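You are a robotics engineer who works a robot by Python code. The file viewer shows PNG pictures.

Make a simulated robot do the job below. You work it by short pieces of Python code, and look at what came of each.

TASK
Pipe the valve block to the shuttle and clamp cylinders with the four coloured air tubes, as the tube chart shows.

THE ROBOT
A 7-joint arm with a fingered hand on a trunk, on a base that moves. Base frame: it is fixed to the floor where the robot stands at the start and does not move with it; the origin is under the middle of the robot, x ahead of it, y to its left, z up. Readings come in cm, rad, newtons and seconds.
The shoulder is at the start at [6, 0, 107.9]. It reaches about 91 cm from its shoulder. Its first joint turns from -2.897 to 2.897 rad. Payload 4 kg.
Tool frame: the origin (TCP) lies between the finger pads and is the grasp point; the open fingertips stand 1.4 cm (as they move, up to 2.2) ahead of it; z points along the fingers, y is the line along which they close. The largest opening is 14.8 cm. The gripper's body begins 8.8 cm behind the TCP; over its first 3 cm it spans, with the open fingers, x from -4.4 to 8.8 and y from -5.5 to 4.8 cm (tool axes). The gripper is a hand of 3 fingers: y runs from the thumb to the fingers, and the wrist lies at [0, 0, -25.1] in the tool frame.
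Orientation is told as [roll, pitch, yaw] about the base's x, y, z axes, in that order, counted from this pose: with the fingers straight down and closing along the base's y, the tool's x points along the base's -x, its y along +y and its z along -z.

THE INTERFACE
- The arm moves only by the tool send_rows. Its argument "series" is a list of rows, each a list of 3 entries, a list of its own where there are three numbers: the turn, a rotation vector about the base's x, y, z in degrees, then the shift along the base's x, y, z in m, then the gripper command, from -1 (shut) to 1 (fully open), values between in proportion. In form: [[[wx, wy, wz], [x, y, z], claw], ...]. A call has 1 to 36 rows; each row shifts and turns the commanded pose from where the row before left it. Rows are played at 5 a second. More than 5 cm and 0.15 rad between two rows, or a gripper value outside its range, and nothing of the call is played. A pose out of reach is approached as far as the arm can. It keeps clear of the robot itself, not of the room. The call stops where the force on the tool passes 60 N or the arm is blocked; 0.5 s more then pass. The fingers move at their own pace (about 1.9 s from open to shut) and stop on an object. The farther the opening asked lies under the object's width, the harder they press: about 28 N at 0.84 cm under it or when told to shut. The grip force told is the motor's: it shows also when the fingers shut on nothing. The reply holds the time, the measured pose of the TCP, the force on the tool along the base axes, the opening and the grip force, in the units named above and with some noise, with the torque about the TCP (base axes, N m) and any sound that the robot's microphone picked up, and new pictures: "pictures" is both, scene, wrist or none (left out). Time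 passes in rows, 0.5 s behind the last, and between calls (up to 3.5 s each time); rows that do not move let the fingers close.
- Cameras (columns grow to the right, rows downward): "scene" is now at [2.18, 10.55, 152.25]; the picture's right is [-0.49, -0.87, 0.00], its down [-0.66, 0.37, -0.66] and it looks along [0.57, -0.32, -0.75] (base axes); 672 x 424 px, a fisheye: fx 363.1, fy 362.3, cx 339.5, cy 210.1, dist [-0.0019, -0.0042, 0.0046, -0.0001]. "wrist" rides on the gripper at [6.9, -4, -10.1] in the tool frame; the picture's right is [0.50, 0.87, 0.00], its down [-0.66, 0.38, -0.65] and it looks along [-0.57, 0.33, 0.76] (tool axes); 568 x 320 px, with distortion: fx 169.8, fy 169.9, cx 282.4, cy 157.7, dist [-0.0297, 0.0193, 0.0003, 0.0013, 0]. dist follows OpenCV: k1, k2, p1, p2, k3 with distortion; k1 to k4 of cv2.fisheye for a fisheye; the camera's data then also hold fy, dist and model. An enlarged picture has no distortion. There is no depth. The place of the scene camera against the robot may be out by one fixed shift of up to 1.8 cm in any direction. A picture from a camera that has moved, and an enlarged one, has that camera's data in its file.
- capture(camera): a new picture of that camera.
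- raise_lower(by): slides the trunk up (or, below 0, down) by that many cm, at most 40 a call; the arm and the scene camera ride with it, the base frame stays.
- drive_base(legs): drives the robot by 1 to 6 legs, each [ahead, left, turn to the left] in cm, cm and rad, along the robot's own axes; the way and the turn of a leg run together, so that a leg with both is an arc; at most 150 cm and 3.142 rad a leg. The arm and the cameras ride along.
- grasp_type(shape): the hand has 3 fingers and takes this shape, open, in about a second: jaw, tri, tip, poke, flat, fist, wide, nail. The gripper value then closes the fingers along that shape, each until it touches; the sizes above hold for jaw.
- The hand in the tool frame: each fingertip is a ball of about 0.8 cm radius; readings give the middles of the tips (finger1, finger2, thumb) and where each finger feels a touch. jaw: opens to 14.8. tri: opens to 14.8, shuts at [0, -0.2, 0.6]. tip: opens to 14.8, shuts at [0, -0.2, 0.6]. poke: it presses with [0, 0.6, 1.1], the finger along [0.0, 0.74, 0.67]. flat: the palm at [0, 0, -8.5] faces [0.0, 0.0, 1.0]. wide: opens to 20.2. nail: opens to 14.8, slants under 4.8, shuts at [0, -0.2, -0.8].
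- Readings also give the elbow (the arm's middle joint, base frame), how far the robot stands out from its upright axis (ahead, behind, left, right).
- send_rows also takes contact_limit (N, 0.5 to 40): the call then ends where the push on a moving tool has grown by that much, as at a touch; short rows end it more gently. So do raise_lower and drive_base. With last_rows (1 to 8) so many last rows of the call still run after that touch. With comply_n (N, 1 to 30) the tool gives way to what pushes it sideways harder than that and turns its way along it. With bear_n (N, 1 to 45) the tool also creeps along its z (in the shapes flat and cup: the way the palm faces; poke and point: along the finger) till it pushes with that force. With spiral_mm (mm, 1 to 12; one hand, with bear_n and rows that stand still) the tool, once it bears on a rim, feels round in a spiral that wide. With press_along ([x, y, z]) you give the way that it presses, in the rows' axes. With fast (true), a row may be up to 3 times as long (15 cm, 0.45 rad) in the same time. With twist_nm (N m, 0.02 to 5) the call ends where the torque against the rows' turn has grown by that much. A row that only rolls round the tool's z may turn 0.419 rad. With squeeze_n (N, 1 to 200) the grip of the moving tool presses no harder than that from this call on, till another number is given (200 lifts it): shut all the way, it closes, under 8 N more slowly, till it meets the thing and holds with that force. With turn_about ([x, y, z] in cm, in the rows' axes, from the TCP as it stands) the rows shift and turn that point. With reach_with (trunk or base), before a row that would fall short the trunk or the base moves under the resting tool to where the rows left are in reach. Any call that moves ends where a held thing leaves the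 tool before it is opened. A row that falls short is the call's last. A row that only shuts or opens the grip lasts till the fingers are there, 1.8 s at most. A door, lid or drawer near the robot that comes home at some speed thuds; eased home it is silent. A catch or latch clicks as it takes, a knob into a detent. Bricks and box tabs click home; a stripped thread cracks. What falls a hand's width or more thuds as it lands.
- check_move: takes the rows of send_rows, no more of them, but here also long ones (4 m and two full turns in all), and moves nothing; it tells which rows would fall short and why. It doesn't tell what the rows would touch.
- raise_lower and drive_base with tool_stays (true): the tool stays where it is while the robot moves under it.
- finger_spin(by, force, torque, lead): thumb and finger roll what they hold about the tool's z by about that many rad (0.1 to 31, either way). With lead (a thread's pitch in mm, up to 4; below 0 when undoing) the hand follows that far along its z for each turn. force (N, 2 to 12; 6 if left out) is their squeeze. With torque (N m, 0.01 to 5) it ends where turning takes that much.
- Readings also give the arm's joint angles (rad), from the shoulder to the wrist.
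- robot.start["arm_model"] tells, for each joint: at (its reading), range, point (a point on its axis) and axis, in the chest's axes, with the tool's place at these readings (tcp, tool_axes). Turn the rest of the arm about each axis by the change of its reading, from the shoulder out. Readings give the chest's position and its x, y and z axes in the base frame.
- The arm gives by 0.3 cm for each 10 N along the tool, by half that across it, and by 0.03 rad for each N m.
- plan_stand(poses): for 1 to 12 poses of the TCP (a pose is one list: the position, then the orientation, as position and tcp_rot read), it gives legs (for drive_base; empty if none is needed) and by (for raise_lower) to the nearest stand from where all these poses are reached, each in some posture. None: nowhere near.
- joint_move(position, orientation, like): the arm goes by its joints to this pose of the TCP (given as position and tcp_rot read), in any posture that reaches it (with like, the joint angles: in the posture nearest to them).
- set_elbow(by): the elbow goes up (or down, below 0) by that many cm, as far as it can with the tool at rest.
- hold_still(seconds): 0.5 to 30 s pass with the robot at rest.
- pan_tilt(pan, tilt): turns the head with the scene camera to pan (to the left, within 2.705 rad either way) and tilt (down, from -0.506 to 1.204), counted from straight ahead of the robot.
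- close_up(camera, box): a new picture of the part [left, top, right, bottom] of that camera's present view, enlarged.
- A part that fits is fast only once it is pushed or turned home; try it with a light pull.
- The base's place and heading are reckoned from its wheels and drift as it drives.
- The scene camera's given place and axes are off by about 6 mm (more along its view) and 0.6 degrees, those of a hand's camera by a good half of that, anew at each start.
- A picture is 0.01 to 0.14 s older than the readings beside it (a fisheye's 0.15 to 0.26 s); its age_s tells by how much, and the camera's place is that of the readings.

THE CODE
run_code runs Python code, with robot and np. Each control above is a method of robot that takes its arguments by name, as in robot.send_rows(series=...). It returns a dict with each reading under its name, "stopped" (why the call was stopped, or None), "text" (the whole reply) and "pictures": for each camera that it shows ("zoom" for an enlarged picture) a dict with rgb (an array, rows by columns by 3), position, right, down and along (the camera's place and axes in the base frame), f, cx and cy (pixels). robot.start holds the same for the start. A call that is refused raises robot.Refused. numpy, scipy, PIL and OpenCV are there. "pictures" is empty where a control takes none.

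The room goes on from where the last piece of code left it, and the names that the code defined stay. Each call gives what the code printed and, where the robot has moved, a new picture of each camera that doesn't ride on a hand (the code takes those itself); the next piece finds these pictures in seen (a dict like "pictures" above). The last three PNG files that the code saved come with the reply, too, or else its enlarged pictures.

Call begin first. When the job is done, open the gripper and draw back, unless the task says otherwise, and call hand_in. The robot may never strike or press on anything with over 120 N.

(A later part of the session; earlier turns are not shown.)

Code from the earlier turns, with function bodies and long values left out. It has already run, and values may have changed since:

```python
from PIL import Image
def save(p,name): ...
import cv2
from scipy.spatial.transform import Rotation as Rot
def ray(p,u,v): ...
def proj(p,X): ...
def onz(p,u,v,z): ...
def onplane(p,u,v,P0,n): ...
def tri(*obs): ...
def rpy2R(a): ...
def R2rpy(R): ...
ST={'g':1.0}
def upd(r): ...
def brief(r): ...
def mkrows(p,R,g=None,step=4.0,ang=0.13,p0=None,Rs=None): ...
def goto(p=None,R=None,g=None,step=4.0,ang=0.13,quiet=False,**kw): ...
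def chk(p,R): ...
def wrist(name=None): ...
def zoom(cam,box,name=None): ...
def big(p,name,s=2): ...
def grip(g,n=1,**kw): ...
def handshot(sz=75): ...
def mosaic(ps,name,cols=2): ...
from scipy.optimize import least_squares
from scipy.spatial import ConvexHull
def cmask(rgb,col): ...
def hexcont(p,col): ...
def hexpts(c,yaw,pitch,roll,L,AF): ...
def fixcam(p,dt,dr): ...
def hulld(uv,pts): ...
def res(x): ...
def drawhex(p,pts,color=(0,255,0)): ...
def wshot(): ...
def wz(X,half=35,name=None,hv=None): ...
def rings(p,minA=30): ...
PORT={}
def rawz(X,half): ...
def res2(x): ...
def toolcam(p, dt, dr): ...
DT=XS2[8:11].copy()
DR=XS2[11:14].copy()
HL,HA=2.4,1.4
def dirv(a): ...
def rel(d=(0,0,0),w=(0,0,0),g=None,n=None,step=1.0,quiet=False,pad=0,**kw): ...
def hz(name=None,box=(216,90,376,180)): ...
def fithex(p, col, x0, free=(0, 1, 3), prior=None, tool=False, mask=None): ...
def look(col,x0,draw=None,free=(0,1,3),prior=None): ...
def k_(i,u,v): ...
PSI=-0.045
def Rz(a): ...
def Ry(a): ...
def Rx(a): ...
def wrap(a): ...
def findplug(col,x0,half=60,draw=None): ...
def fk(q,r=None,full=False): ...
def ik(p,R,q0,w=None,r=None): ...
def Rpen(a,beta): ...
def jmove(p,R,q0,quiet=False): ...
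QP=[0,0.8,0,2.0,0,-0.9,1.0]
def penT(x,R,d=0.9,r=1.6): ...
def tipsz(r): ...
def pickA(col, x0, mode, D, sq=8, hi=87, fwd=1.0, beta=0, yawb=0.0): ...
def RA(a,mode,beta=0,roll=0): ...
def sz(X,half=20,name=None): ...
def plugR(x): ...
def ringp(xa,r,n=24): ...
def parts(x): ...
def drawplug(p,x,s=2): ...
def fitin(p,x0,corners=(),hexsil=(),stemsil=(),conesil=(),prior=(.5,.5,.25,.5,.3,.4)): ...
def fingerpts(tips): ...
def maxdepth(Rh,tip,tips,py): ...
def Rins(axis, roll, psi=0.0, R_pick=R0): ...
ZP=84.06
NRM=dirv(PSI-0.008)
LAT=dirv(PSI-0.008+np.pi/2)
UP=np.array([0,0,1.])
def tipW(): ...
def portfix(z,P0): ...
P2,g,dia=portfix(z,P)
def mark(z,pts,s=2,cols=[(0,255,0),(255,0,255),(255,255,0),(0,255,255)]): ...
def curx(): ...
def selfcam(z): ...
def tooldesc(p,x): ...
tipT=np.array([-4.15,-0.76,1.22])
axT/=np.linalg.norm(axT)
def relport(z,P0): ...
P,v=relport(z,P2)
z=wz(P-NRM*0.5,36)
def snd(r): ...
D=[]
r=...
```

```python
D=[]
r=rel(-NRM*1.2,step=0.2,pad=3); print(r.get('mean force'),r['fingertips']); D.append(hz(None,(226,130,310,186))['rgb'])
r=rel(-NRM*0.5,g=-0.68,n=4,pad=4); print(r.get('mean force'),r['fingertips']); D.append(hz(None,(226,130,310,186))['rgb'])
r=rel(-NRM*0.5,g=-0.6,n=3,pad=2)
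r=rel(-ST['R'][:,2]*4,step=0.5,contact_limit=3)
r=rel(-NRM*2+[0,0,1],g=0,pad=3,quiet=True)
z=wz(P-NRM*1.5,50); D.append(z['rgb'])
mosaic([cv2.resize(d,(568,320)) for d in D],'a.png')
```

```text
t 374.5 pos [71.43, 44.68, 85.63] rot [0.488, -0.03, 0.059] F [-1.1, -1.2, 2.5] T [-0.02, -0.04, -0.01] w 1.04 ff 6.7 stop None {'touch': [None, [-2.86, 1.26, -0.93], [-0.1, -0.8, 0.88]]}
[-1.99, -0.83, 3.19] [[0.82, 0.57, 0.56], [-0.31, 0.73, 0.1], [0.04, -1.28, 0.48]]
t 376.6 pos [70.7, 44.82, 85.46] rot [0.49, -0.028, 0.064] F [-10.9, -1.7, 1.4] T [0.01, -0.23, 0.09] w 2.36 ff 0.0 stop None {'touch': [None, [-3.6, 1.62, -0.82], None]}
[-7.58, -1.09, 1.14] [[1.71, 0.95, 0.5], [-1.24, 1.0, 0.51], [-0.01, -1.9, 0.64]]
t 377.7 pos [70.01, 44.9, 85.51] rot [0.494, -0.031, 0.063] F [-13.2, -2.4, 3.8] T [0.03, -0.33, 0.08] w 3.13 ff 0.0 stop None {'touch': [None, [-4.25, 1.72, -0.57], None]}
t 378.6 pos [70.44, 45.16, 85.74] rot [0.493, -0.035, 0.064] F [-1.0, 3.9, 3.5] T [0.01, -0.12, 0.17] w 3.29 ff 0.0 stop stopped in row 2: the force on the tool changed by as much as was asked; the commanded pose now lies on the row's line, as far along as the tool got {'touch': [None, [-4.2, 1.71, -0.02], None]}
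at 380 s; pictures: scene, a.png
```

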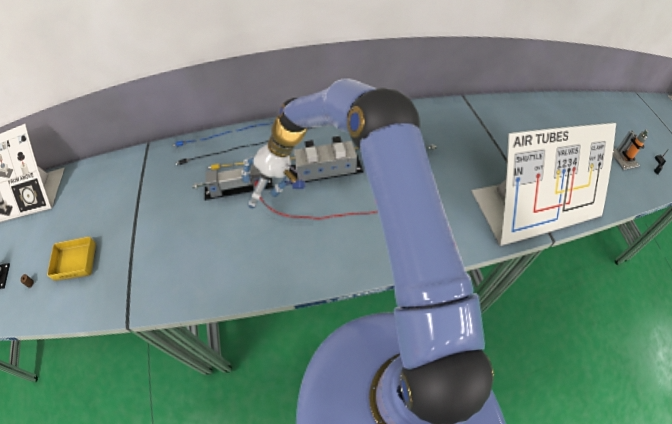

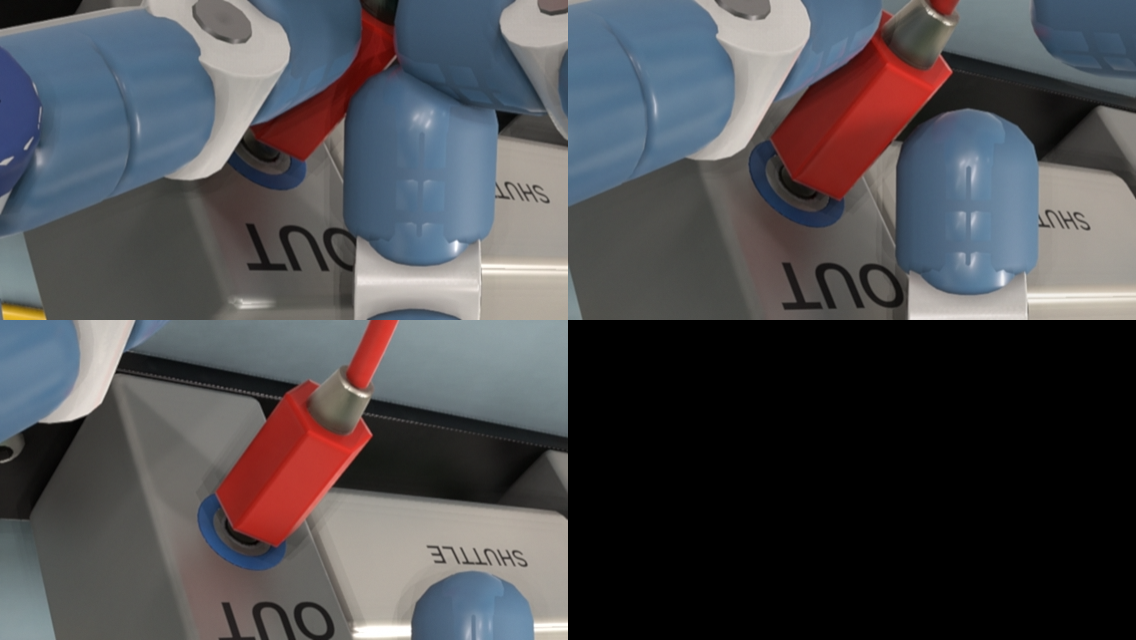

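```python
brief(ST['r'])
def portfix(z,P0):
    rg=rings(z); uv=proj(z,P0)[0]; g=rg[np.argmin(np.linalg.norm(rg[:,:2]-uv,axis=1))]
    o,d=ray(z,g[0],g[1]); depth=1.70*z['f']/g[2]; P=o+d*depth/(d@z['along'])
    return P,g,onz(z,g[0],g[1],ZP)
r=rel([-1,0,9],step=1.5,contact_limit=6,g=-0.3)
PS=np.array([74.27,44.92,84.28])
def fitport(z,col,P,gap=0.5):
    x0=np.r_[P-NRM*(1.2+gap),PSI,0,0]
    return fithex(z,col,x0,free=(0,1,2,3,4,5),prior=[.5,.3,.1,.1,.1,1])
print(fitport(z,'red',PS))
BP=55
Rq=Rpen(PSI,BP)
def forkT(P,gap,R,r=1.0,d=-0.35,dz=-0.1):
    pin=P-NRM*(gap+2.4-d)+[0,0,dz]
    return pin+R@np.array([.866,.5,0])*0.5*r-R[:,2]*0.5
T=forkT(PS,0.55,Rq); print(T)
jmove(T+[-4,0,11],Rq,QP)
goto(T+[-2,0,4],step=2,quiet=True); rel(pad=2,quiet=True)
big(wshot(),'a.png'); z=wz(PS-NRM*1.5,50,'b.png')
```

```text
t 379.9 pos [68.52, 44.88, 86.6] rot [0.49, -0.027, 0.06] F [-0.1, -0.1, -0.1] T [-0.01, 0.02, 0.04] w 7.41 ff 0.1 stop None {}
t 383.9 pos [67.51, 44.8, 95.43] rot [0.49, -0.029, 0.06] F [0.3, 0.4, -0.1] T [0.01, -0.02, -0.01] w 5.16 ff 0.1 stop None {}
(array([72.085, 44.451, 84.628,  0.162,  0.192,  0.331]), np.float64(1.2800683983543237))
[70.852 45.1   84.876]
t 386.4 pos [66.83, 45.02, 95.93] rot [0.615, 0.791, -2.396] F [-0.8, 0.6, 0.3] T [-0.01, 0.01, 0.01] w 5.16 ff 0.0 stop None {}
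[-0.519  0.689  0.007  2.027  0.829 -0.63   0.663] [-0.504, 0.686, 0.019, 2.03, 0.819, -0.632, 0.665]
at 389 s; pictures: scene, a.png, b.png
```

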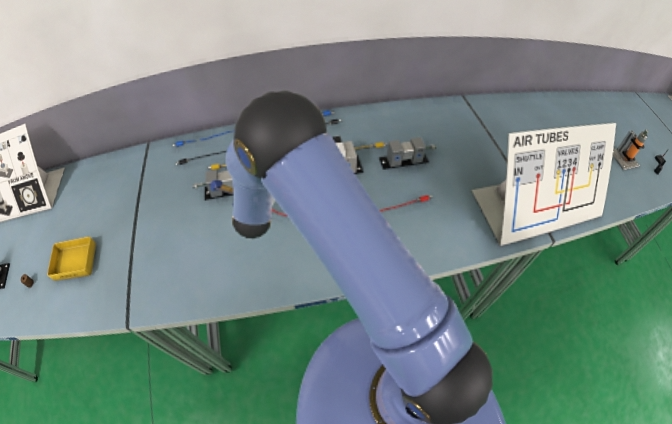

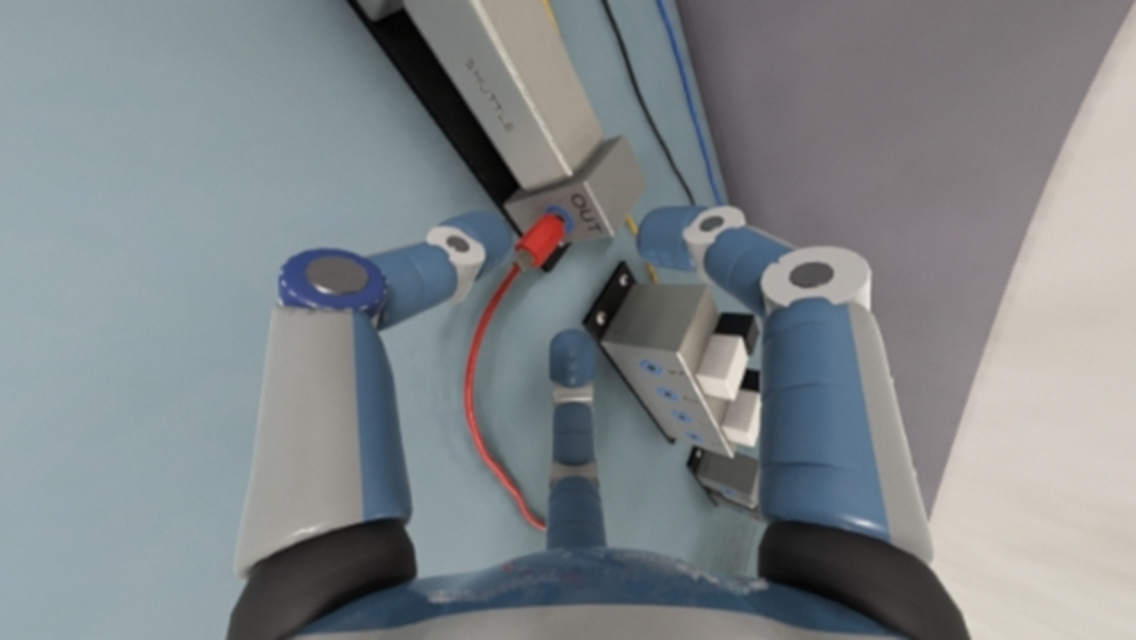

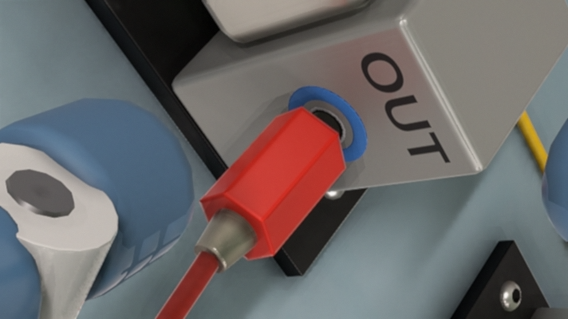

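```python
def ringpts3(P,r=0.85,n=48):
    t=np.arange(n)*2*np.pi/n; return P+np.outer(np.cos(t),LAT)*r+np.outer(np.sin(t),UP)*r
def ringfit(z,P0,sig=(.6,.6,.25),col=None):
    h=cv2.cvtColor(z['rgb'],cv2.COLOR_RGB2HSV).astype(int)
    m=((h[...,0]>103)&(h[...,0]<120)&(h[...,1]>125)&(h[...,2]>45)).astype(np.uint8)
    uv=proj(z,ringpts3(P0,1.35)); roi=np.zeros_like(m); cv2.fillConvexPoly(roi,np.round(uv[ConvexHull(uv).vertices]).astype(np.int32),1)
    m=cv2.morphologyEx(m*roi,cv2.MORPH_OPEN,np.ones((2,2),np.uint8))
    cs=[c[:,0] for c in cv2.findContours(m,cv2.RETR_EXTERNAL,cv2.CHAIN_APPROX_NONE)[0] if len(c)>25]
    c=np.vstack(cs).astype(float); c=c[hulld(c,c)>-1.2]
    def r_(P):
        d=hulld(proj(z,ringpts3(P)),c); d=np.where(d<0,-1.5*np.sqrt(np.log1p((d/1.5)**2)),d)
        return np.r_[d/2,(P-P0)/np.array(sig)]
    s=least_squares(r_,P0); return s.x,np.sqrt(2*s.cost/len(c))*2
def plugx(P,gap,yaw,pit,roll):
    a=Rot.from_euler('yz',[pit,yaw]).apply([1,0,0]); return np.r_[P-a*(1.2+gap),yaw,pit,roll]
def seatfit(z,col,P,gap0=0.4):
    m=cmask(z['rgb'],col); x0=plugx(P,gap0,PSI,0,0)
    uv=proj(z,hexpts(x0[:3],PSI,0,0,HL+2.0,HA+1.4)); roi=np.zeros_like(m); cv2.fillConvexPoly(roi,np.round(uv[ConvexHull(uv).vertices]).astype(np.int32),1)
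    k=int(0.6*z['f']/np.linalg.norm(P-z['position']))|1
    m=m*roi; mo=cv2.morphologyEx(m,cv2.MORPH_OPEN,cv2.getStructuringElement(cv2.MORPH_ELLIPSE,(k,k)))
    n,l,st,ce=cv2.connectedComponentsWithStats(mo); j=1+np.argmax(st[1:,4])
    m=m*cv2.dilate((l==j).astype(np.uint8),cv2.getStructuringElement(cv2.MORPH_ELLIPSE,(k//2|1,k//2|1)))
    c=max(cv2.findContours(m,cv2.RETR_EXTERNAL,cv2.CHAIN_APPROX_NONE)[0],key=len)[:,0].astype(float); c=c[hulld(c,c)>-1.5][::2]
    best=None
    for ro in(-.4,0,.4):
        def r_(v):
            x=plugx(P,*v); d=hulld(proj(z,parts(x)[0]),c)+0.8; d=np.where(d<0,-2*np.sqrt(np.log1p((d/2)**2)),d)
            return np.r_[d/2,(v[1]-PSI)/.1,v[2]/.1]
        s=least_squares(r_,[gap0,PSI,0,ro])
        if best is None or s.cost<best.cost: best=s
    return best.x,np.sqrt(2*best.cost/len(c))*2
def showseat(z,P,v,s=2):
    im=drawplug(z,plugx(P,*v),s); uv=(proj(z,ringpts3(P))+.5)*s-.5
    cv2.polylines(im,[np.round(uv*8).astype(np.int32)],True,(255,0,255),1,cv2.LINE_AA,3); return im
Pn,e=ringfit(z,PS); v,e2=seatfit(z,'red',Pn); print(Pn,e,v,e2)
Image.fromarray(showseat(z,Pn,v)).save('a.png')
```

```text
[74.256 44.643 83.998] 0.3774753108773948 [ 0.502 -0.076 -0.024 -0.464] 1.4166598837431166
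at 389 s; pictures: a.png
```

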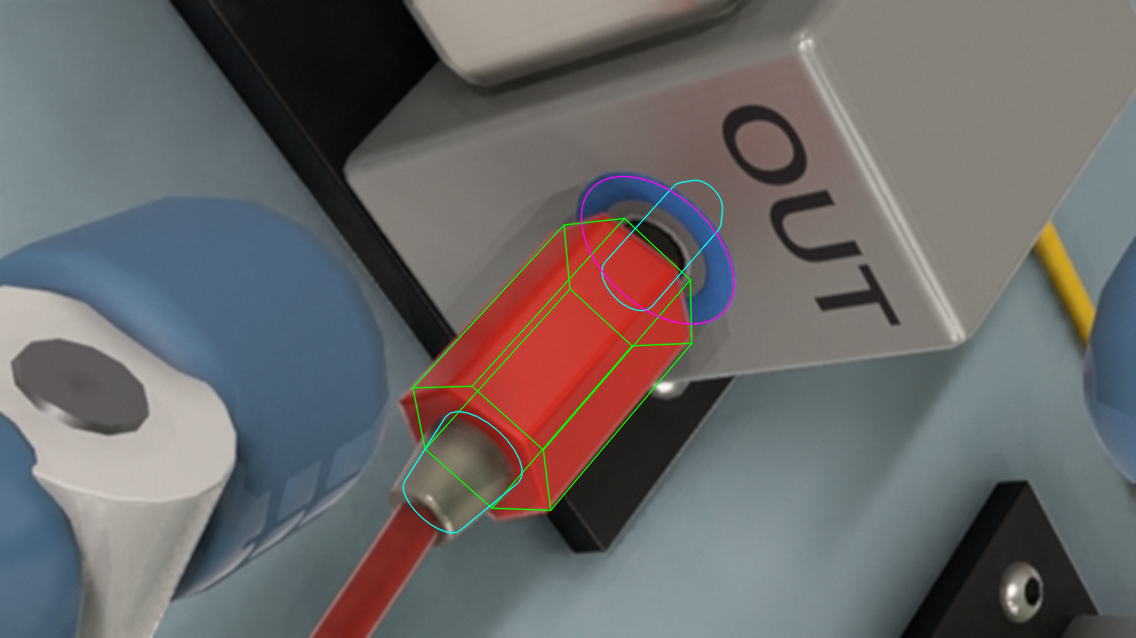

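```python
D=[]
T=forkT(Pn,0.58,Rq)
r=rel(T+[-0.3,0,1.5]-ST['p'],g=-0.55,step=0.8,pad=2,contact_limit=3)
z=wz(Pn-NRM*1.5,50); Pn2,e=ringfit(selfcam(z),Pn); v,e2=seatfit(selfcam(z),'red',Pn2,0.58); print(Pn2,e,v,e2); D.append(showseat(selfcam(z),Pn2,v,1))
T=forkT(Pn2,0.58,Rq)
r=rel(T+[0,0,0.2]-ST['p'],step=0.4,pad=2,contact_limit=3); D.append(hz()['rgb'])
r=grip(-0.78,3); brief(r); D.append(hz()['rgb'])
r=rel([0,0,-0.2],g=-1,n=2,pad=6,squeeze_n=15); print(r['fingertips'],r.get('mean force')); D.append(hz()['rgb'])
mosaic([cv2.resize(d,(568,320)) for d in D],'a.png')
```

```text
t 390.4 pos [70.82, 44.94, 86.15] rot [0.623, 0.787, -2.391] F [-0.3, 0.4, 0.7] T [0.01, -0.01, 0.0] w 3.37 ff 0.1 stop None {}
[74.262 44.738 84.062] 0.33684875170126616 [ 0.542 -0.098 -0.001  0.532] 1.7192828501532793
t 391.8 pos [70.67, 44.89, 84.96] rot [0.622, 0.788, -2.392] F [0.5, 0.2, 0.8] T [-0.01, 0.02, -0.04] w 3.37 ff 0.0 stop None {}
t 393.2 pos [70.66, 44.9, 84.96] rot [0.621, 0.787, -2.393] F [-0.8, 0.2, -0.5] T [0.0, -0.01, -0.01] w 1.65 ff 0.0 stop None {}
t 394.9 pos [70.55, 44.96, 84.66] rot [0.622, 0.79, -2.391] F [-2.5, -0.2, 2.6] T [0.03, -0.04, 0.01] w 0.93 ff 4.7 stop None {'touch': [[1.12, 0.41, 1.38], [-0.55, 0.44, 0.97], [0.11, -0.81, 0.87]]}
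[[1.26, 0.65, 0.63], [-1.0, 0.62, 0.63], [0.01, -1.3, 0.53]] [-2.34, -0.19, 1.82]
at 395 s; pictures: scene, a.png
```

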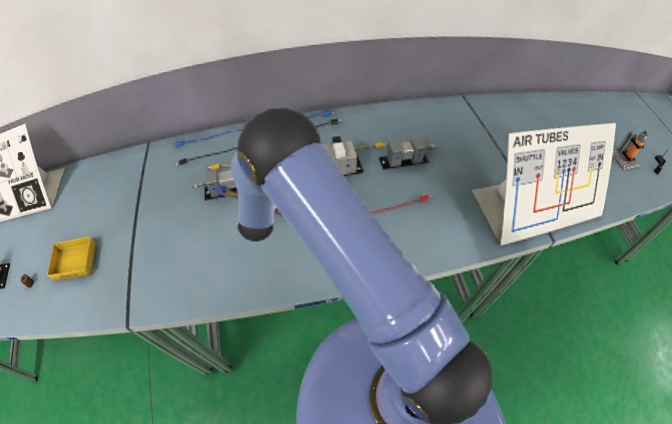

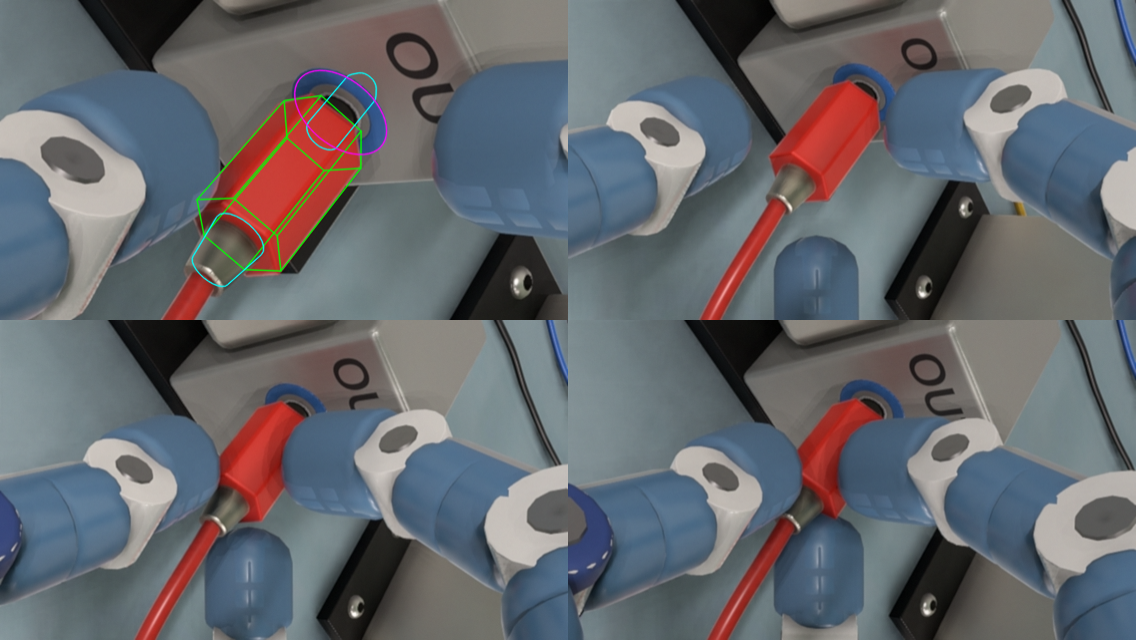

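```python
D=[]
for i in range(6):
    r=rel(NRM*0.25+([0,0,0.05] if i==0 else 0),step=0.1,pad=3,quiet=True); print(r['position'],r.get('mean force'),r['fingertips'],r['finger_force'],snd(r),r['stopped'])
    D.append(hz(None,(240,100,324,147))['rgb'])
    if np.linalg.norm(r['mean force'])>22 or snd(r): break
mosaic([cv2.resize(d,(568,320)) for d in D],'a.png')
```

```text
[70.61, 44.9, 84.67] [-7.27, -1.19, 2.82] [[1.11, 0.74, 0.51], [-1.1, 0.6, 0.48], [0.01, -1.3, 0.53]] 5.0 [] None
[70.8, 44.91, 84.83] [-11.94, -0.52, 4.15] [[1.11, 0.74, 0.51], [-1.0, 0.48, 0.51], [0.01, -1.3, 0.53]] 4.9 [] None
[70.67, 44.92, 84.83] [-15.86, -0.75, 5.08] [[1.11, 0.74, 0.51], [-1.14, 0.52, 0.5], [0.04, -1.36, 0.67]] 4.6 [] None
[70.79, 45.03, 85.0] [-18.38, -1.48, 4.4] [[1.0, 0.71, 0.5], [-1.14, 0.52, 0.5], [0.04, -1.36, 0.67]] 5.1 [] None
[70.95, 45.06, 84.9] [-21.68, -0.52, 7.06] [[0.9, 0.6, 0.54], [-1.18, 0.52, 0.44], [0.04, -1.36, 0.67]] 5.0 [] None
at 401 s; pictures: scene, a.png
```

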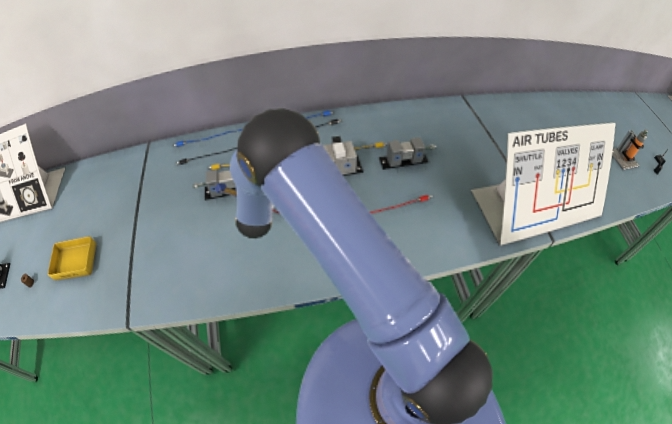

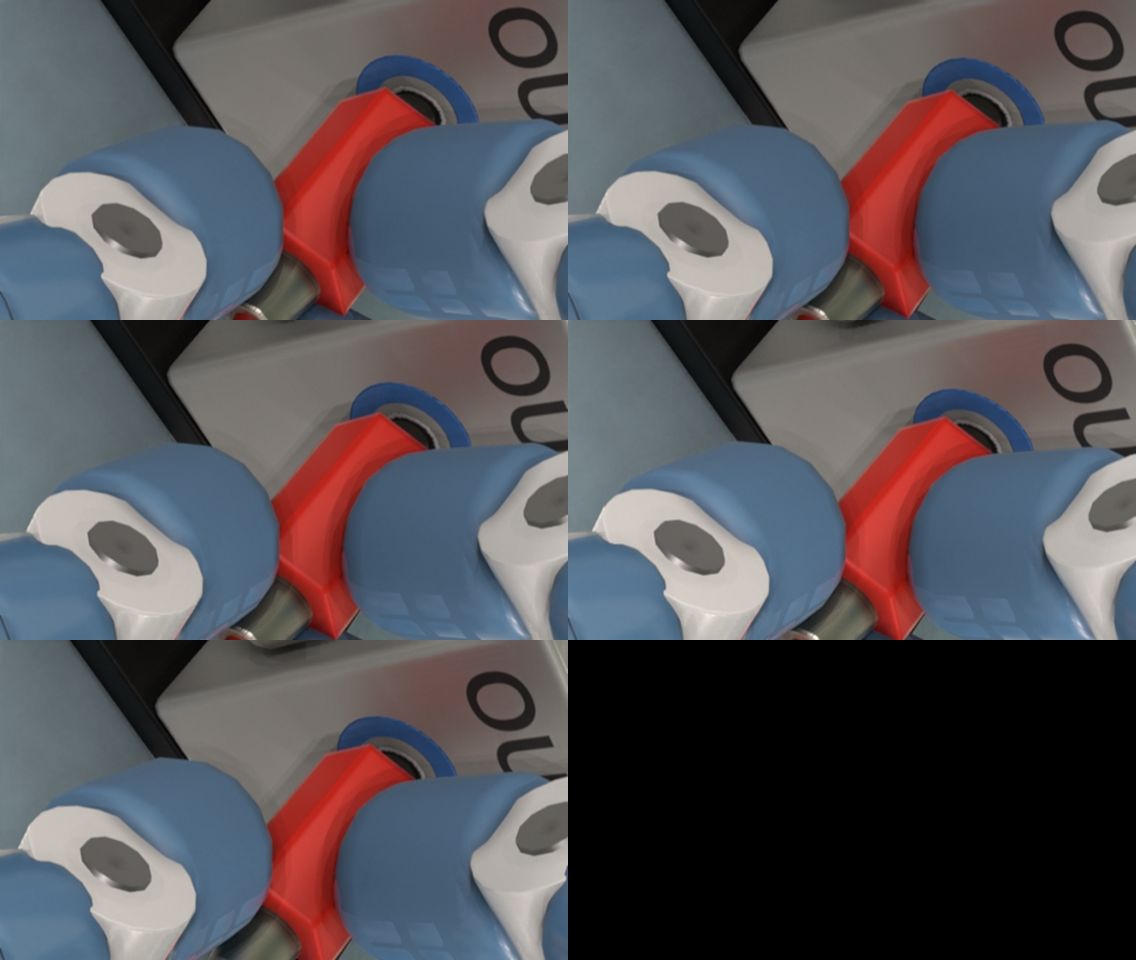

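```python
D=[]
def pstep(dn,k=0.035,box=(240,100,324,147)):
    F=np.array(ST['r'].get('mean force',ST['r']['force'])); Fl=F-NRM*(F@NRM)
    r=rel(NRM*dn+Fl*k,step=0.1,pad=3,quiet=True); print(r['position'],r.get('mean force'),r['fingertips'],r['finger_force'],snd(r),r['stopped'])
    D.append(hz(None,box)['rgb']); return r
for dn in (0,0,0.2,0.2,0.2,0.2):
    r=pstep(dn)
    if np.linalg.norm(r['mean force'])>32 or snd(r): break
mosaic([cv2.resize(d,(568,320)) for d in D],'a.png'); print(r['text'])
```

```text
[71.34, 44.98, 85.04] [-12.74, -0.04, 2.89] [[0.9, 0.6, 0.54], [-1.18, 0.52, 0.44], [0.04, -1.36, 0.67]] 5.2 ['heard: snap'] None
clock: 402.7
position: [71.34, 44.98, 85.04]
tcp_rot: [0.615, 0.784, -2.401]
force: [-11.8, -1.1, 2.1]
mean force: [-12.74, -0.04, 2.89]
wrist_torque: [0.02, 0.03, -0.02]
grip_width: 1.06
finger_force: 5.2
shape: jaw
fingertips: [[0.9, 0.6, 0.54], [-1.18, 0.52, 0.44], [0.04, -1.36, 0.67]]
touch: [[0.86, 0.31, 1.23], [-0.87, 0.17, 0.79], [-0.1, -0.95, 0.78]]
joint angles: [-0.443, 1.031, 0.035, 1.772, 0.691, -0.686, 0.754]
elbow: [38.34, 38.76, 128.66]
joints allow a turn about the tool's z of: [3.665, -6.283]
trunk travel left (down, up): [-58.0, 1.0]
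robot x, y, heading: [4.52, 26.07, -0.015]
stands out: [68.6, 35.0, 32.2, 30.0]
chest position: [4.58, 26.1, 114.52]
chest axes: [[0.9999, -0.0129, 0.0012], [0.0129, 0.9999, 0.0], [-0.0011, 0.0001, 1.0]]
head pan, tilt: [-0.25, 0.949]
heard: snap
at 403 s; pictures: scene, a.png
```

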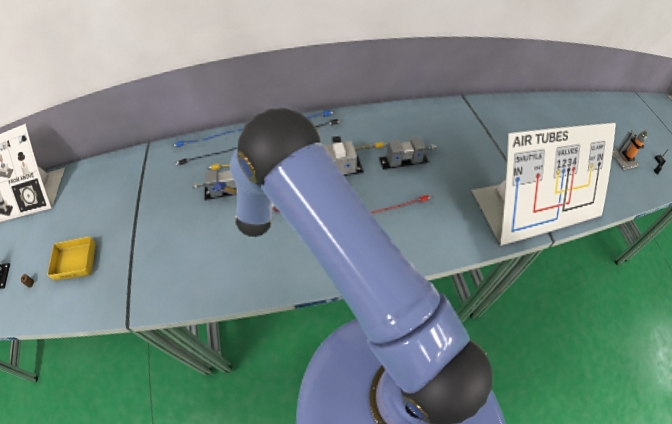

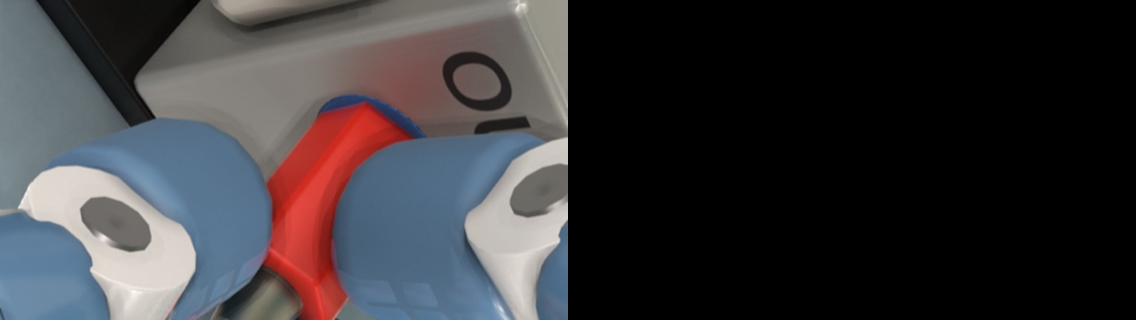

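```python
D=[]
r=pstep(0.2)
r=pstep(-0.8); r=pstep(-0.3); r=pstep(-0.25)
r=grip(-0.55,3); r=rel([-1,0,4],step=0.8,pad=2,contact_limit=4)
z=wz(Pn-NRM*1.2,45); Pn3,e=ringfit(z,Pn); v,e2=seatfit(z,'red',Pn3,0.1); print(Pn3,e,v,e2)
mosaic([cv2.resize(d,(568,320)) for d in D[-2:]+[z['rgb'],showseat(z,Pn3,v,1)]],'a.png')
```

```text
[71.39, 44.92, 85.06] [-15.85, -0.42, 1.84] [[0.9, 0.6, 0.54], [-1.18, 0.52, 0.44], [0.04, -1.36, 0.67]] 4.7 [] None
[71.19, 44.85, 85.12] [-3.6, 0.2, 0.1] [[0.72, 0.51, 0.4], [-1.07, 0.4, 0.48], [0.02, -1.35, 0.66]] 5.1 [] None
[70.9, 44.82, 85.05] [-1.29, 0.54, 0.14] [[0.8, 0.54, 0.55], [-0.86, 0.45, 0.46], [-0.01, -1.35, 0.55]] 5.3 [] None
[70.72, 44.9, 85.06] [0.61, 0.93, 2.22] [[0.8, 0.54, 0.55], [-0.68, 0.48, 0.48], [-0.04, -1.18, 0.6]] 5.1 [] None
t 413.1 pos [69.75, 44.81, 89.16] rot [0.621, 0.785, -2.399] F [-0.5, 0.0, 0.3] T [0.01, 0.01, -0.02] w 3.43 ff 0.0 stop None {}
[74.266 44.714 83.895] 0.37933744144839127 [ 0.034 -0.055  0.007  0.46 ] 1.45641429791338
at 413 s; pictures: scene, a.png
```

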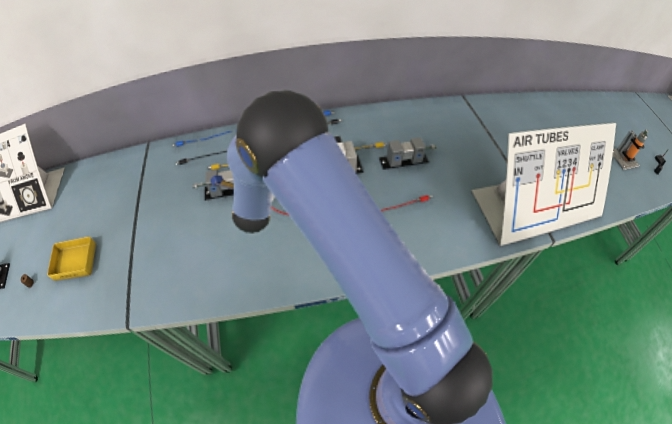

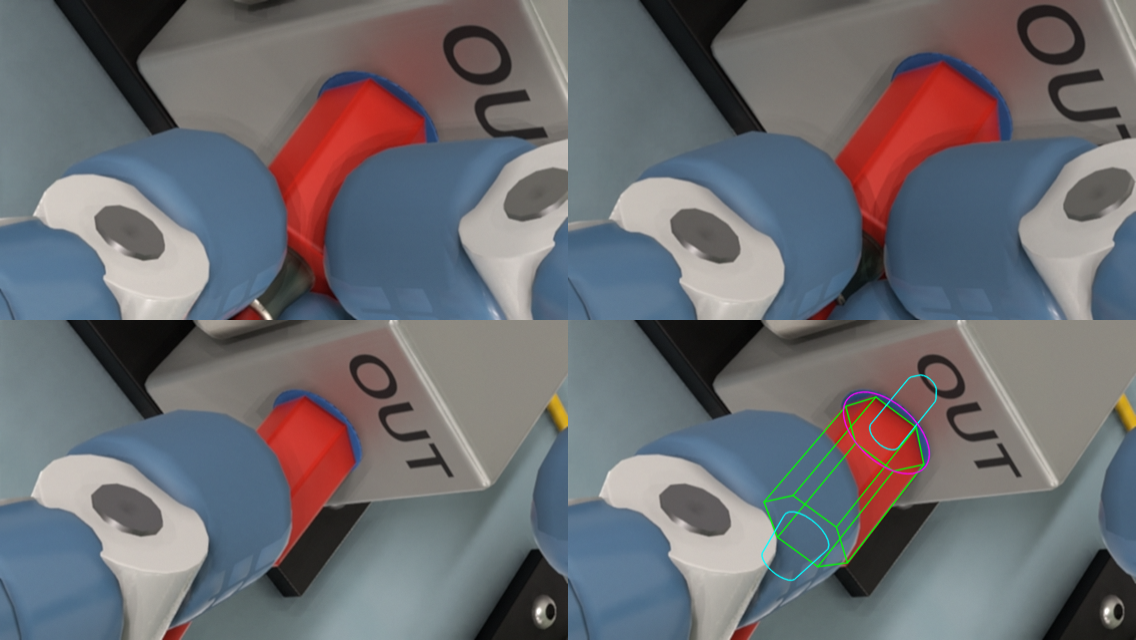

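```python
def fingerpts(tips):
    P_=[];Rr=[]
    for t in tips:
        t=np.array(t); r=np.hypot(*t[:2]); u=np.r_[t[:2]/r,0]
        k2=u*(1.85+0.66*r)+[0,0,t[2]-1.8]; k1=u*(4.5+0.2*r)+[0,0,-4.2]; b=u*4+[0,0,-9]
        for A,B,ra,rb in((t,k2,.9,1.2),(k2,k1,1.1,1.15),(k1,b,1.3,1.0)):
            for s in np.linspace(0,1,9): P_.append(A+(B-A)*s); Rr.append(ra+(rb-ra)*s)
    return np.array(P_),np.array(Rr)
tips0=np.array([[0.47,0.51,0.39],[-0.88,0.75,0.32],[0,-1.49,0.53]]); tipT=np.array([-3.96,-0.81,1.07]); axT=np.array([-0.995,-0.1,0.0])
MIR=np.eye(3); n_=np.array([.5,.866,0]); MIR=MIR-2*np.outer(n_,n_)   # swaps thumb and finger1
def nbclear(Rh,tip,tips,side,depth=0.7):
    P_,Rr=fingerpts(tips); Q=(P_-tip)@Rh.T+[depth,0,0]
    S=np.array([[-s,side*3.85,0] for s in np.arange(0,2.5,.3)])
    return (np.linalg.norm(Q[:,None]-S[None],axis=2)-Rr[:,None]-0.75).min()
rolls=(-45,-37,-30,-22,-15,0,15,22,30,37,45)
print('rolls',rolls)
for mode in (0,1):
    M=np.eye(3) if mode==0 else MIR
    tp=M@tipT; ax=M@axT; tf=tips0@M.T
    for k in PORT: print(mode,k,np.round([maxdepth(Rins(ax,ro),tp,tf,PORT[k][1]) for ro in rolls],2))
    for s in(-1,1): print(mode,'nb',s,np.round([nbclear(Rins(ax,ro),tp,tf,s) for ro in rolls],2))
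r=rel([-3,0,8],step=2,g=-0.3,quiet=True)
jmove([60,15,103],rpy2R([0,0,-1.2]),[0,0.6,0,1.6,0,1.0,-0.5])
r=robot.pan_tilt(pan=-0.1,tilt=0.95)
```

```text
rolls (-45, -37, -30, -22, -15, 0, 15, 22, 30, 37, 45)
0 CIN [-0.55 -0.55 -0.55 -0.43  0.27  1.2   1.02  1.06  1.1   1.13  1.13]
0 COUT [1.98 1.98 1.96 1.88 1.75 1.21 1.02 1.06 1.1  1.13 1.13]
0 SOUT [-0.05 -0.05 -0.03  0.48  1.02  1.24  1.02  1.06  1.1   1.13  1.13]
0 SIN [1.99 1.99 1.96 1.88 1.75 1.22 1.02 1.06 1.1  1.13 1.13]
0 V4 [-0.55 -0.55 -0.55 -0.43  0.17  0.16  0.12  0.33  0.48  0.68  1.13]
0 V3 [-0.55 -0.55 -0.55 -0.43 -0.1   0.09  1.02  1.06  1.1   0.84  0.47]
0 V2 [-0.55 -0.55 -0.55 -0.43  0.17  0.12  0.12  0.33  0.48  0.72  1.13]
0 V1 [1.43 1.39 1.33 1.19 1.09 0.81 1.02 1.06 1.1  0.79 0.47]
0 nb -1 [ 2.09  1.92  1.78  1.61  1.4   0.8   0.03 -0.35 -0.75 -1.03 -1.24]
0 nb 1 [-1.54 -1.14 -0.74 -0.26  0.14  0.86  1.37  1.55  1.75  1.92  2.13]
1 CIN [1.13 1.13 1.1  1.06 1.02 1.17 1.68 1.82 1.9  1.94 1.94]
1 COUT [ 1.13  1.13  1.1   1.06  1.02  1.19  0.28 -0.43 -0.56 -0.56 -0.56]
1 SOUT [1.13 1.13 1.1  1.06 1.02 1.27 1.82 1.94 2.01 2.04 2.04]
1 SIN [ 1.13  1.13  1.1   1.06  1.02  1.25  1.02  0.48 -0.03 -0.06 -0.06]
1 V4 [0.47 0.66 1.1  1.06 1.02 0.8  1.09 1.19 1.32 1.39 1.42]
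1 V3 [ 1.13  0.87  0.48  0.33  0.12  0.03  0.17 -0.43 -0.56 -0.56 -0.55]
1 V2 [ 0.47  0.7   1.1   1.06  1.02  0.19 -0.11 -0.43 -0.56 -0.56 -0.56]
1 V1 [ 1.13  0.81  0.48  0.33  0.12  0.05  0.17 -0.43 -0.56 -0.56 -0.56]
1 nb -1 [ 2.13  1.92  1.75  1.55  1.37  0.86  0.14 -0.26 -0.74 -1.14 -1.54]
1 nb 1 [-1.24 -1.03 -0.75 -0.35  0.03  0.8   1.4   1.61  1.78  1.92  2.09]
t 416.9 pos [60.06, 15.0, 103.05] rot [-0.001, 0.0, -1.202] F [0.6, -0.1, -0.1] T [0.02, -0.03, -0.02] w 5.2 ff 0.0 stop None {}
[ 0.205  0.552 -0.004  1.547  0.003  1.042 -0.593] [0.209, 0.553, 0.002, 1.545, -0.002, 1.044, -0.59]
at 418 s; pictures: scene
```

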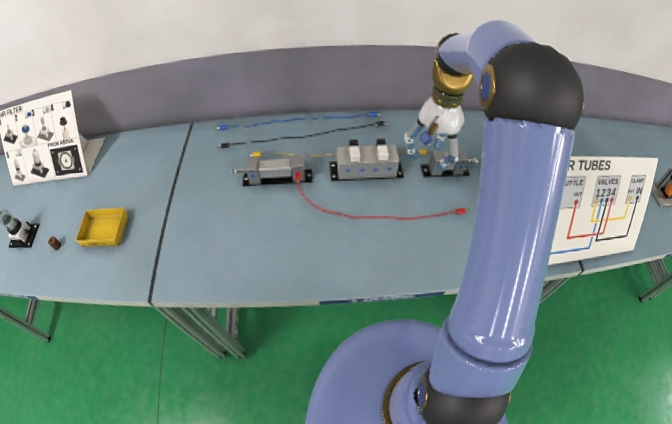

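```python
S=robot.capture(camera='scene')['pictures']['scene']; X=onz(S,461,211,80.75); print(X, onz(S,440,214,80.4))
D=[]
goto([X[0],X[1],95],RA(-1.45,1),quiet=True)
x=findplug('red',[*X,-1.45,0,0],half=70)
x=pickA('red',x,1,D)
r=rel([0,0,3],step=0.4,pad=6); print(r['fingertips']); IH=hz('b.png',(238,115,334,180)); D.append(IH['rgb'])
mosaic([cv2.resize(d,(568,320)) for d in D],'a.png')
```

```text
[58.427  1.429 80.75 ] [58.372  7.55  80.4  ]
plug [59.016  2.06  80.75  -1.522] err 0.49 in tool [ 0.793 -0.178 14.248]
plug [59.153  2.039 80.75  -1.519] err 0.76 in tool [0.274 0.142 6.211]
plug [59.122  2.03  80.75  -1.519] err 1.00 in tool [-0.09   1.082  2.413]
t 426.4 pos [58.83, 3.02, 81.53] rot [0.003, 0.001, -2.564] F [-0.4, -0.2, 0.6] T [0.01, -0.04, -0.02] w 3.98 ff 0.0 stop stopped in row 9: the force on the tool changed by as much as was asked; the commanded pose now lies on the row's line, as far along as the tool got {'touch': [None, [-2.49, 1.09, 1.55], [-0.1, -3.0, 1.48]]}
t 427.9 pos [58.84, 3.02, 81.56] rot [0.003, 0.001, -2.564] F [-1.5, -0.4, 2.8] T [0.01, 0.02, -0.02] w 1.44 ff 6.7 stop None {'touch': [[1.05, 0.58, 0.87], [-0.82, 0.75, 0.78], [0.41, -0.88, 0.68]]}
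[[1.46, 0.8, 0.6], [-1.27, 0.51, 0.42], [0.0, -1.26, 0.54]] [80.96 81.14 81.02]
t 430.9 pos [58.88, 3.05, 84.48] rot [0.003, 0.001, -2.564] F [-0.2, 0.4, 0.2] T [-0.03, 0.0, -0.01] w 1.4 ff 8.1 stop None {'touch': [[0.87, 0.62, 0.77], [-0.61, 0.56, 1.16], [0.15, -0.45, 0.67]]}
[[1.34, 0.72, 0.51], [-1.02, 0.32, 0.31], [0.02, -0.93, 0.45]]
at 431 s; pictures: scene, b.png, a.png
```

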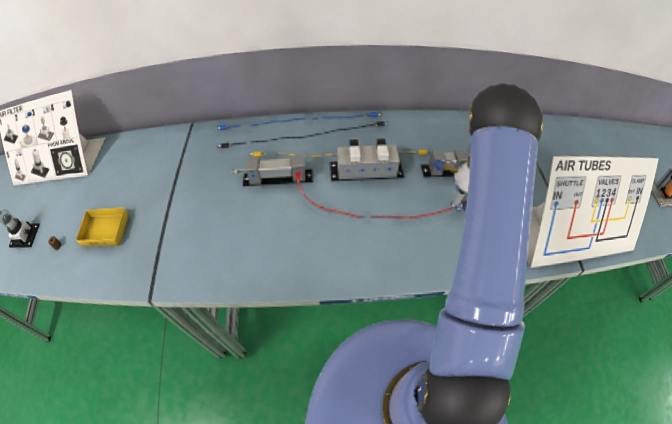

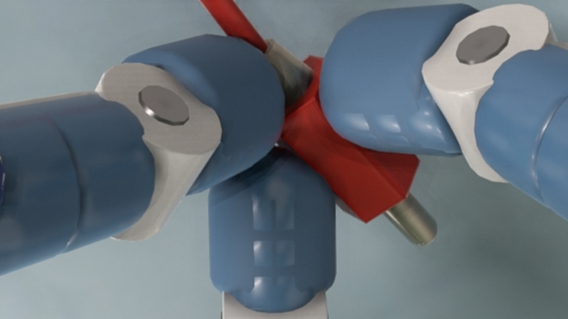

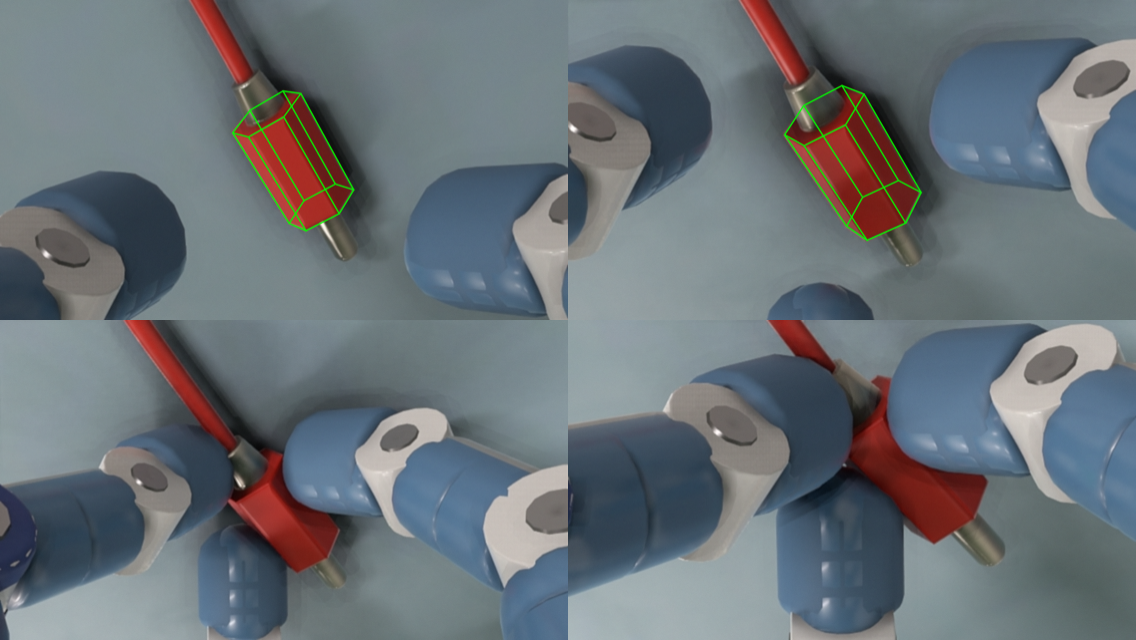

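```python
def inhand(IH,mode,zc=1.0,pz=0.12,name='a.png',**pts):
    global tipT,axT,rollT
    q=selfcam(IH); M=np.eye(3) if mode==0 else MIR
    a=IH['tR']@M@[-0.98,-0.18,0]
    x0=np.r_[IH['tp']+IH['tR']@M@[-1.3,-0.6,zc],np.arctan2(a[1],a[0]),-np.arcsin(a[2]),0]
    xi,cst,sd=fitin(q,x0,prior=(.5,.5,pz,.5,.2,.4),**pts); print('cost',round(cst,1)); tipT,axT=tooldesc(q,xi)
    print('mirrored',M@tipT,M@axT)
    if name: Image.fromarray(drawplug(q,xi)).save(name)
    return xi
def rate(k,rolls=(-50,-45,-37,-30,-22,-15,0,15,22,30,37,45)):
    tf=ST['r']['fingertips']; print(rolls); print(k,np.round([maxdepth(Rins(axT,ro),tipT,tf,PORT[k][1]) for ro in rolls],2))
    for s in(-1,1): print('nb',s,np.round([nbclear(Rins(axT,ro),tipT,tf,s) for ro in rolls],2))
xi=inhand(IH,1,corners=[(419,158),(408,196),(367,222),(307,56)],hexsil=[(345,204)],stemsil=[(413,197),(436,229),(432,241),(418,246),(388,215)],conesil=[(272,40),(305,66)])
rate('V4')
```

```text
cost 22.5
centre [-0.026  1.004  1.03 ] axis [-0.317  0.943 -0.105] tip [-0.849  3.455  0.756]
mirrored [-3.416 -0.992  0.756] [-0.975 -0.197 -0.105]
(-50, -45, -37, -30, -22, -15, 0, 15, 22, 30, 37, 45)
V4 [-0.11  0.    0.47  0.67  0.62  0.59  0.37  0.69  0.79  0.91  0.97  0.99]
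nb -1 [ 2.28  2.16  1.97  1.8   1.61  1.41  0.82  0.04 -0.37 -0.84 -1.22 -1.71]
nb 1 [-1.49 -1.8  -1.39 -1.03 -0.56 -0.13  0.66  1.26  1.46  1.65  1.81  2.  ]
at 431 s; pictures: a.png
```

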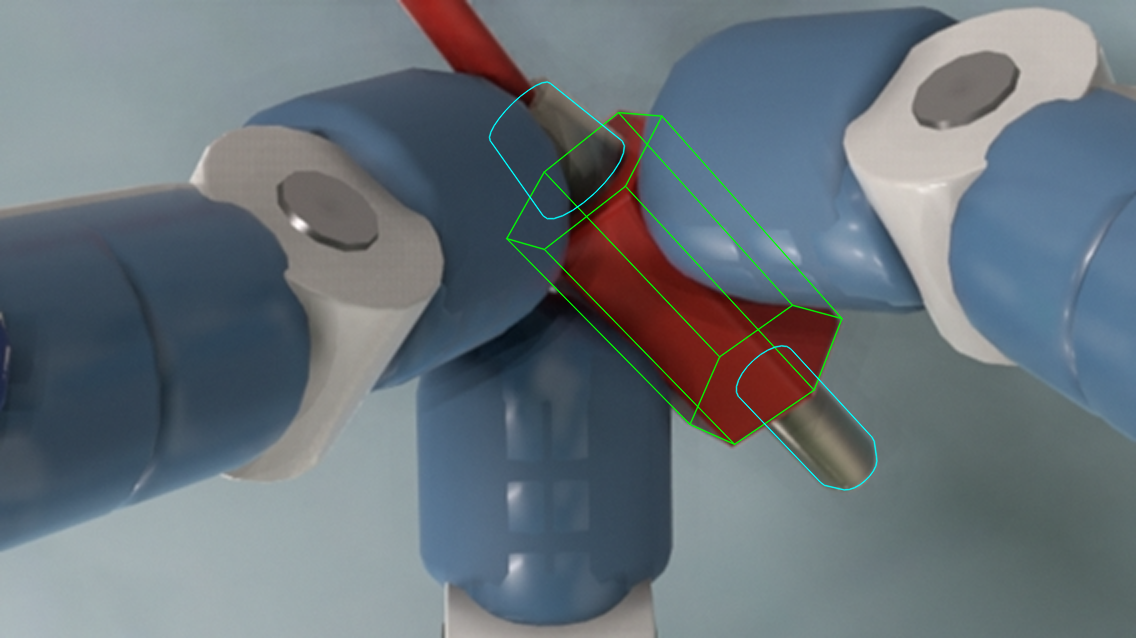

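```python
OFF=np.array([0.1,0.1,0])
Ri=Rins(axT,30,PSI-0.008)
goto([58,12,87],RA(-0.6,1),step=1.0,ang=0.08,quiet=True)
goto(PORT['V4']+OFF-NRM*3.5-Ri@tipT,Ri,step=1.0,ang=0.08); rel(pad=2,quiet=True); print(ST['r']['joint angles'],ST['r']['fingertips'])
z=wz(PORT['V4']+OFF-NRM*2.2,55); print(rings(z))
Image.fromarray(drawplug(selfcam(z),curx())).save('a.png')
```

```text
t 436.8 pos [66.34, 19.63, 84.73] rot [0.084, 0.531, -1.248] F [0.3, -0.1, -0.5] T [0.0, -0.01, 0.02] w 1.27 ff 7.6 stop None {'touch': [[0.81, 0.57, 0.84], [-0.61, 0.59, 1.22], [0.11, -0.52, 0.6]]}
[0.454, 1.23, 0.311, 1.011, 0.195, 1.178, -0.721] [[1.18, 0.71, 0.53], [-1.02, 0.37, 0.43], [0.01, -0.89, 0.34]]
[[355.981 234.72   94.141  67.034]]
at 437 s; pictures: scene, a.png
```

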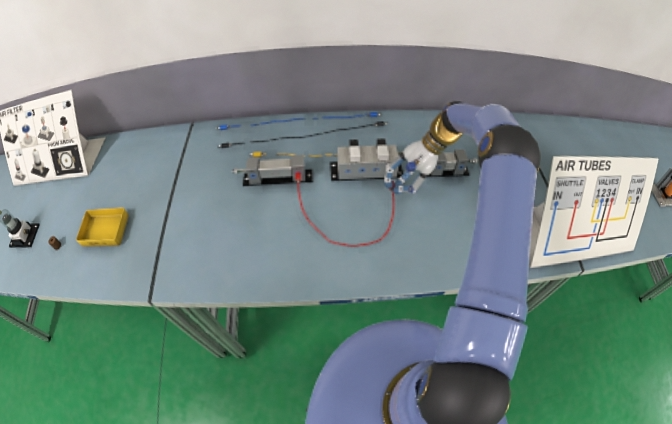

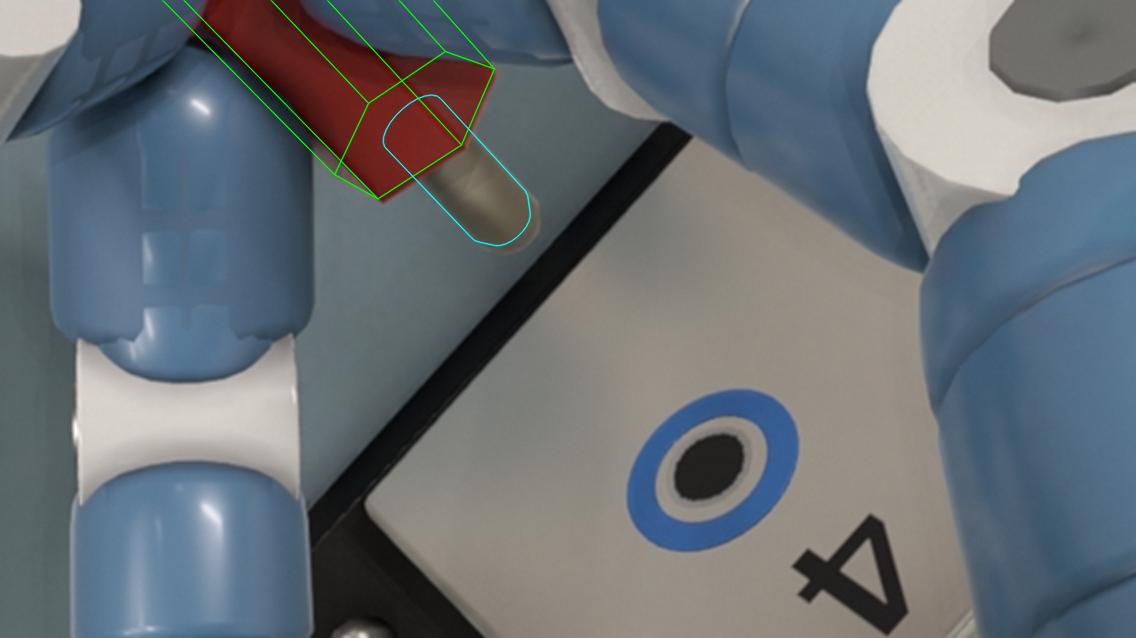

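```python
def nudge(z,du,dv):
    global tipT
    q=toolcam(z,DT,DR); depth=(tipT-q['position'])@q['along']; tipT=tipT+(q['right']*du+q['down']*dv)*depth/z['f']
def togo(P0,half=40):
    z=wz(P0-NRM*0.7,half); q=selfcam(z); P,e=ringfit(q,P0); v=P-(z['tp']+z['tR']@tipT)
    print('port',P,'e %.2f'%e,'to go (n,lat,up)',np.array([v@NRM,v@LAT,v[2]]))
    im=drawplug(q,curx(),1); cv2.polylines(im,[np.round(proj(q,ringpts3(P))*8).astype(np.int32)],True,(255,0,255),1,cv2.LINE_AA,3)
    return P,v,im
nudge(z,4,3.5)
D=[]
P,v,im=togo(PORT['V4']+OFF,50); D.append(im)
rel(v-NRM*1.2,step=0.5,pad=2,contact_limit=3,quiet=True)
P,v,im=togo(P); D.append(im)
rel(v-NRM*0.45,step=0.3,pad=2,contact_limit=2.5,quiet=True)
P,v,im=togo(P); D.append(im)
r=rel(v+NRM*0.5,step=0.1,pad=2,contact_limit=2.5)
D.append(wz(P-NRM*0.7,40)['rgb']); mosaic([cv2.resize(d,(568,320)) for d in D],'a.png')
```

```text
port [73.075 19.873 84.064] e 0.28 to go (n,lat,up) [ 3.194 -0.206  0.124]
port [72.972 19.775 84.185] e 0.35 to go (n,lat,up) [ 1.161 -0.08  -0.036]
port [73.064 19.92  84.077] e 0.44 to go (n,lat,up) [ 0.482  0.1   -0.014]
t 443.2 pos [69.84, 19.16, 84.78] rot [0.085, 0.529, -1.248] F [-1.2, 0.5, -1.2] T [0.01, 0.04, 0.01] w 1.25 ff 7.9 stop stopped in row 11: the force on the tool changed by as much as was asked; the commanded pose now lies on the row's line, as far along as the tool got {'touch': [[0.76, 0.56, 0.85], [-0.58, 0.61, 1.11], [0.09, -0.39, 0.62]]}
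at 443 s; pictures: scene, a.png
```

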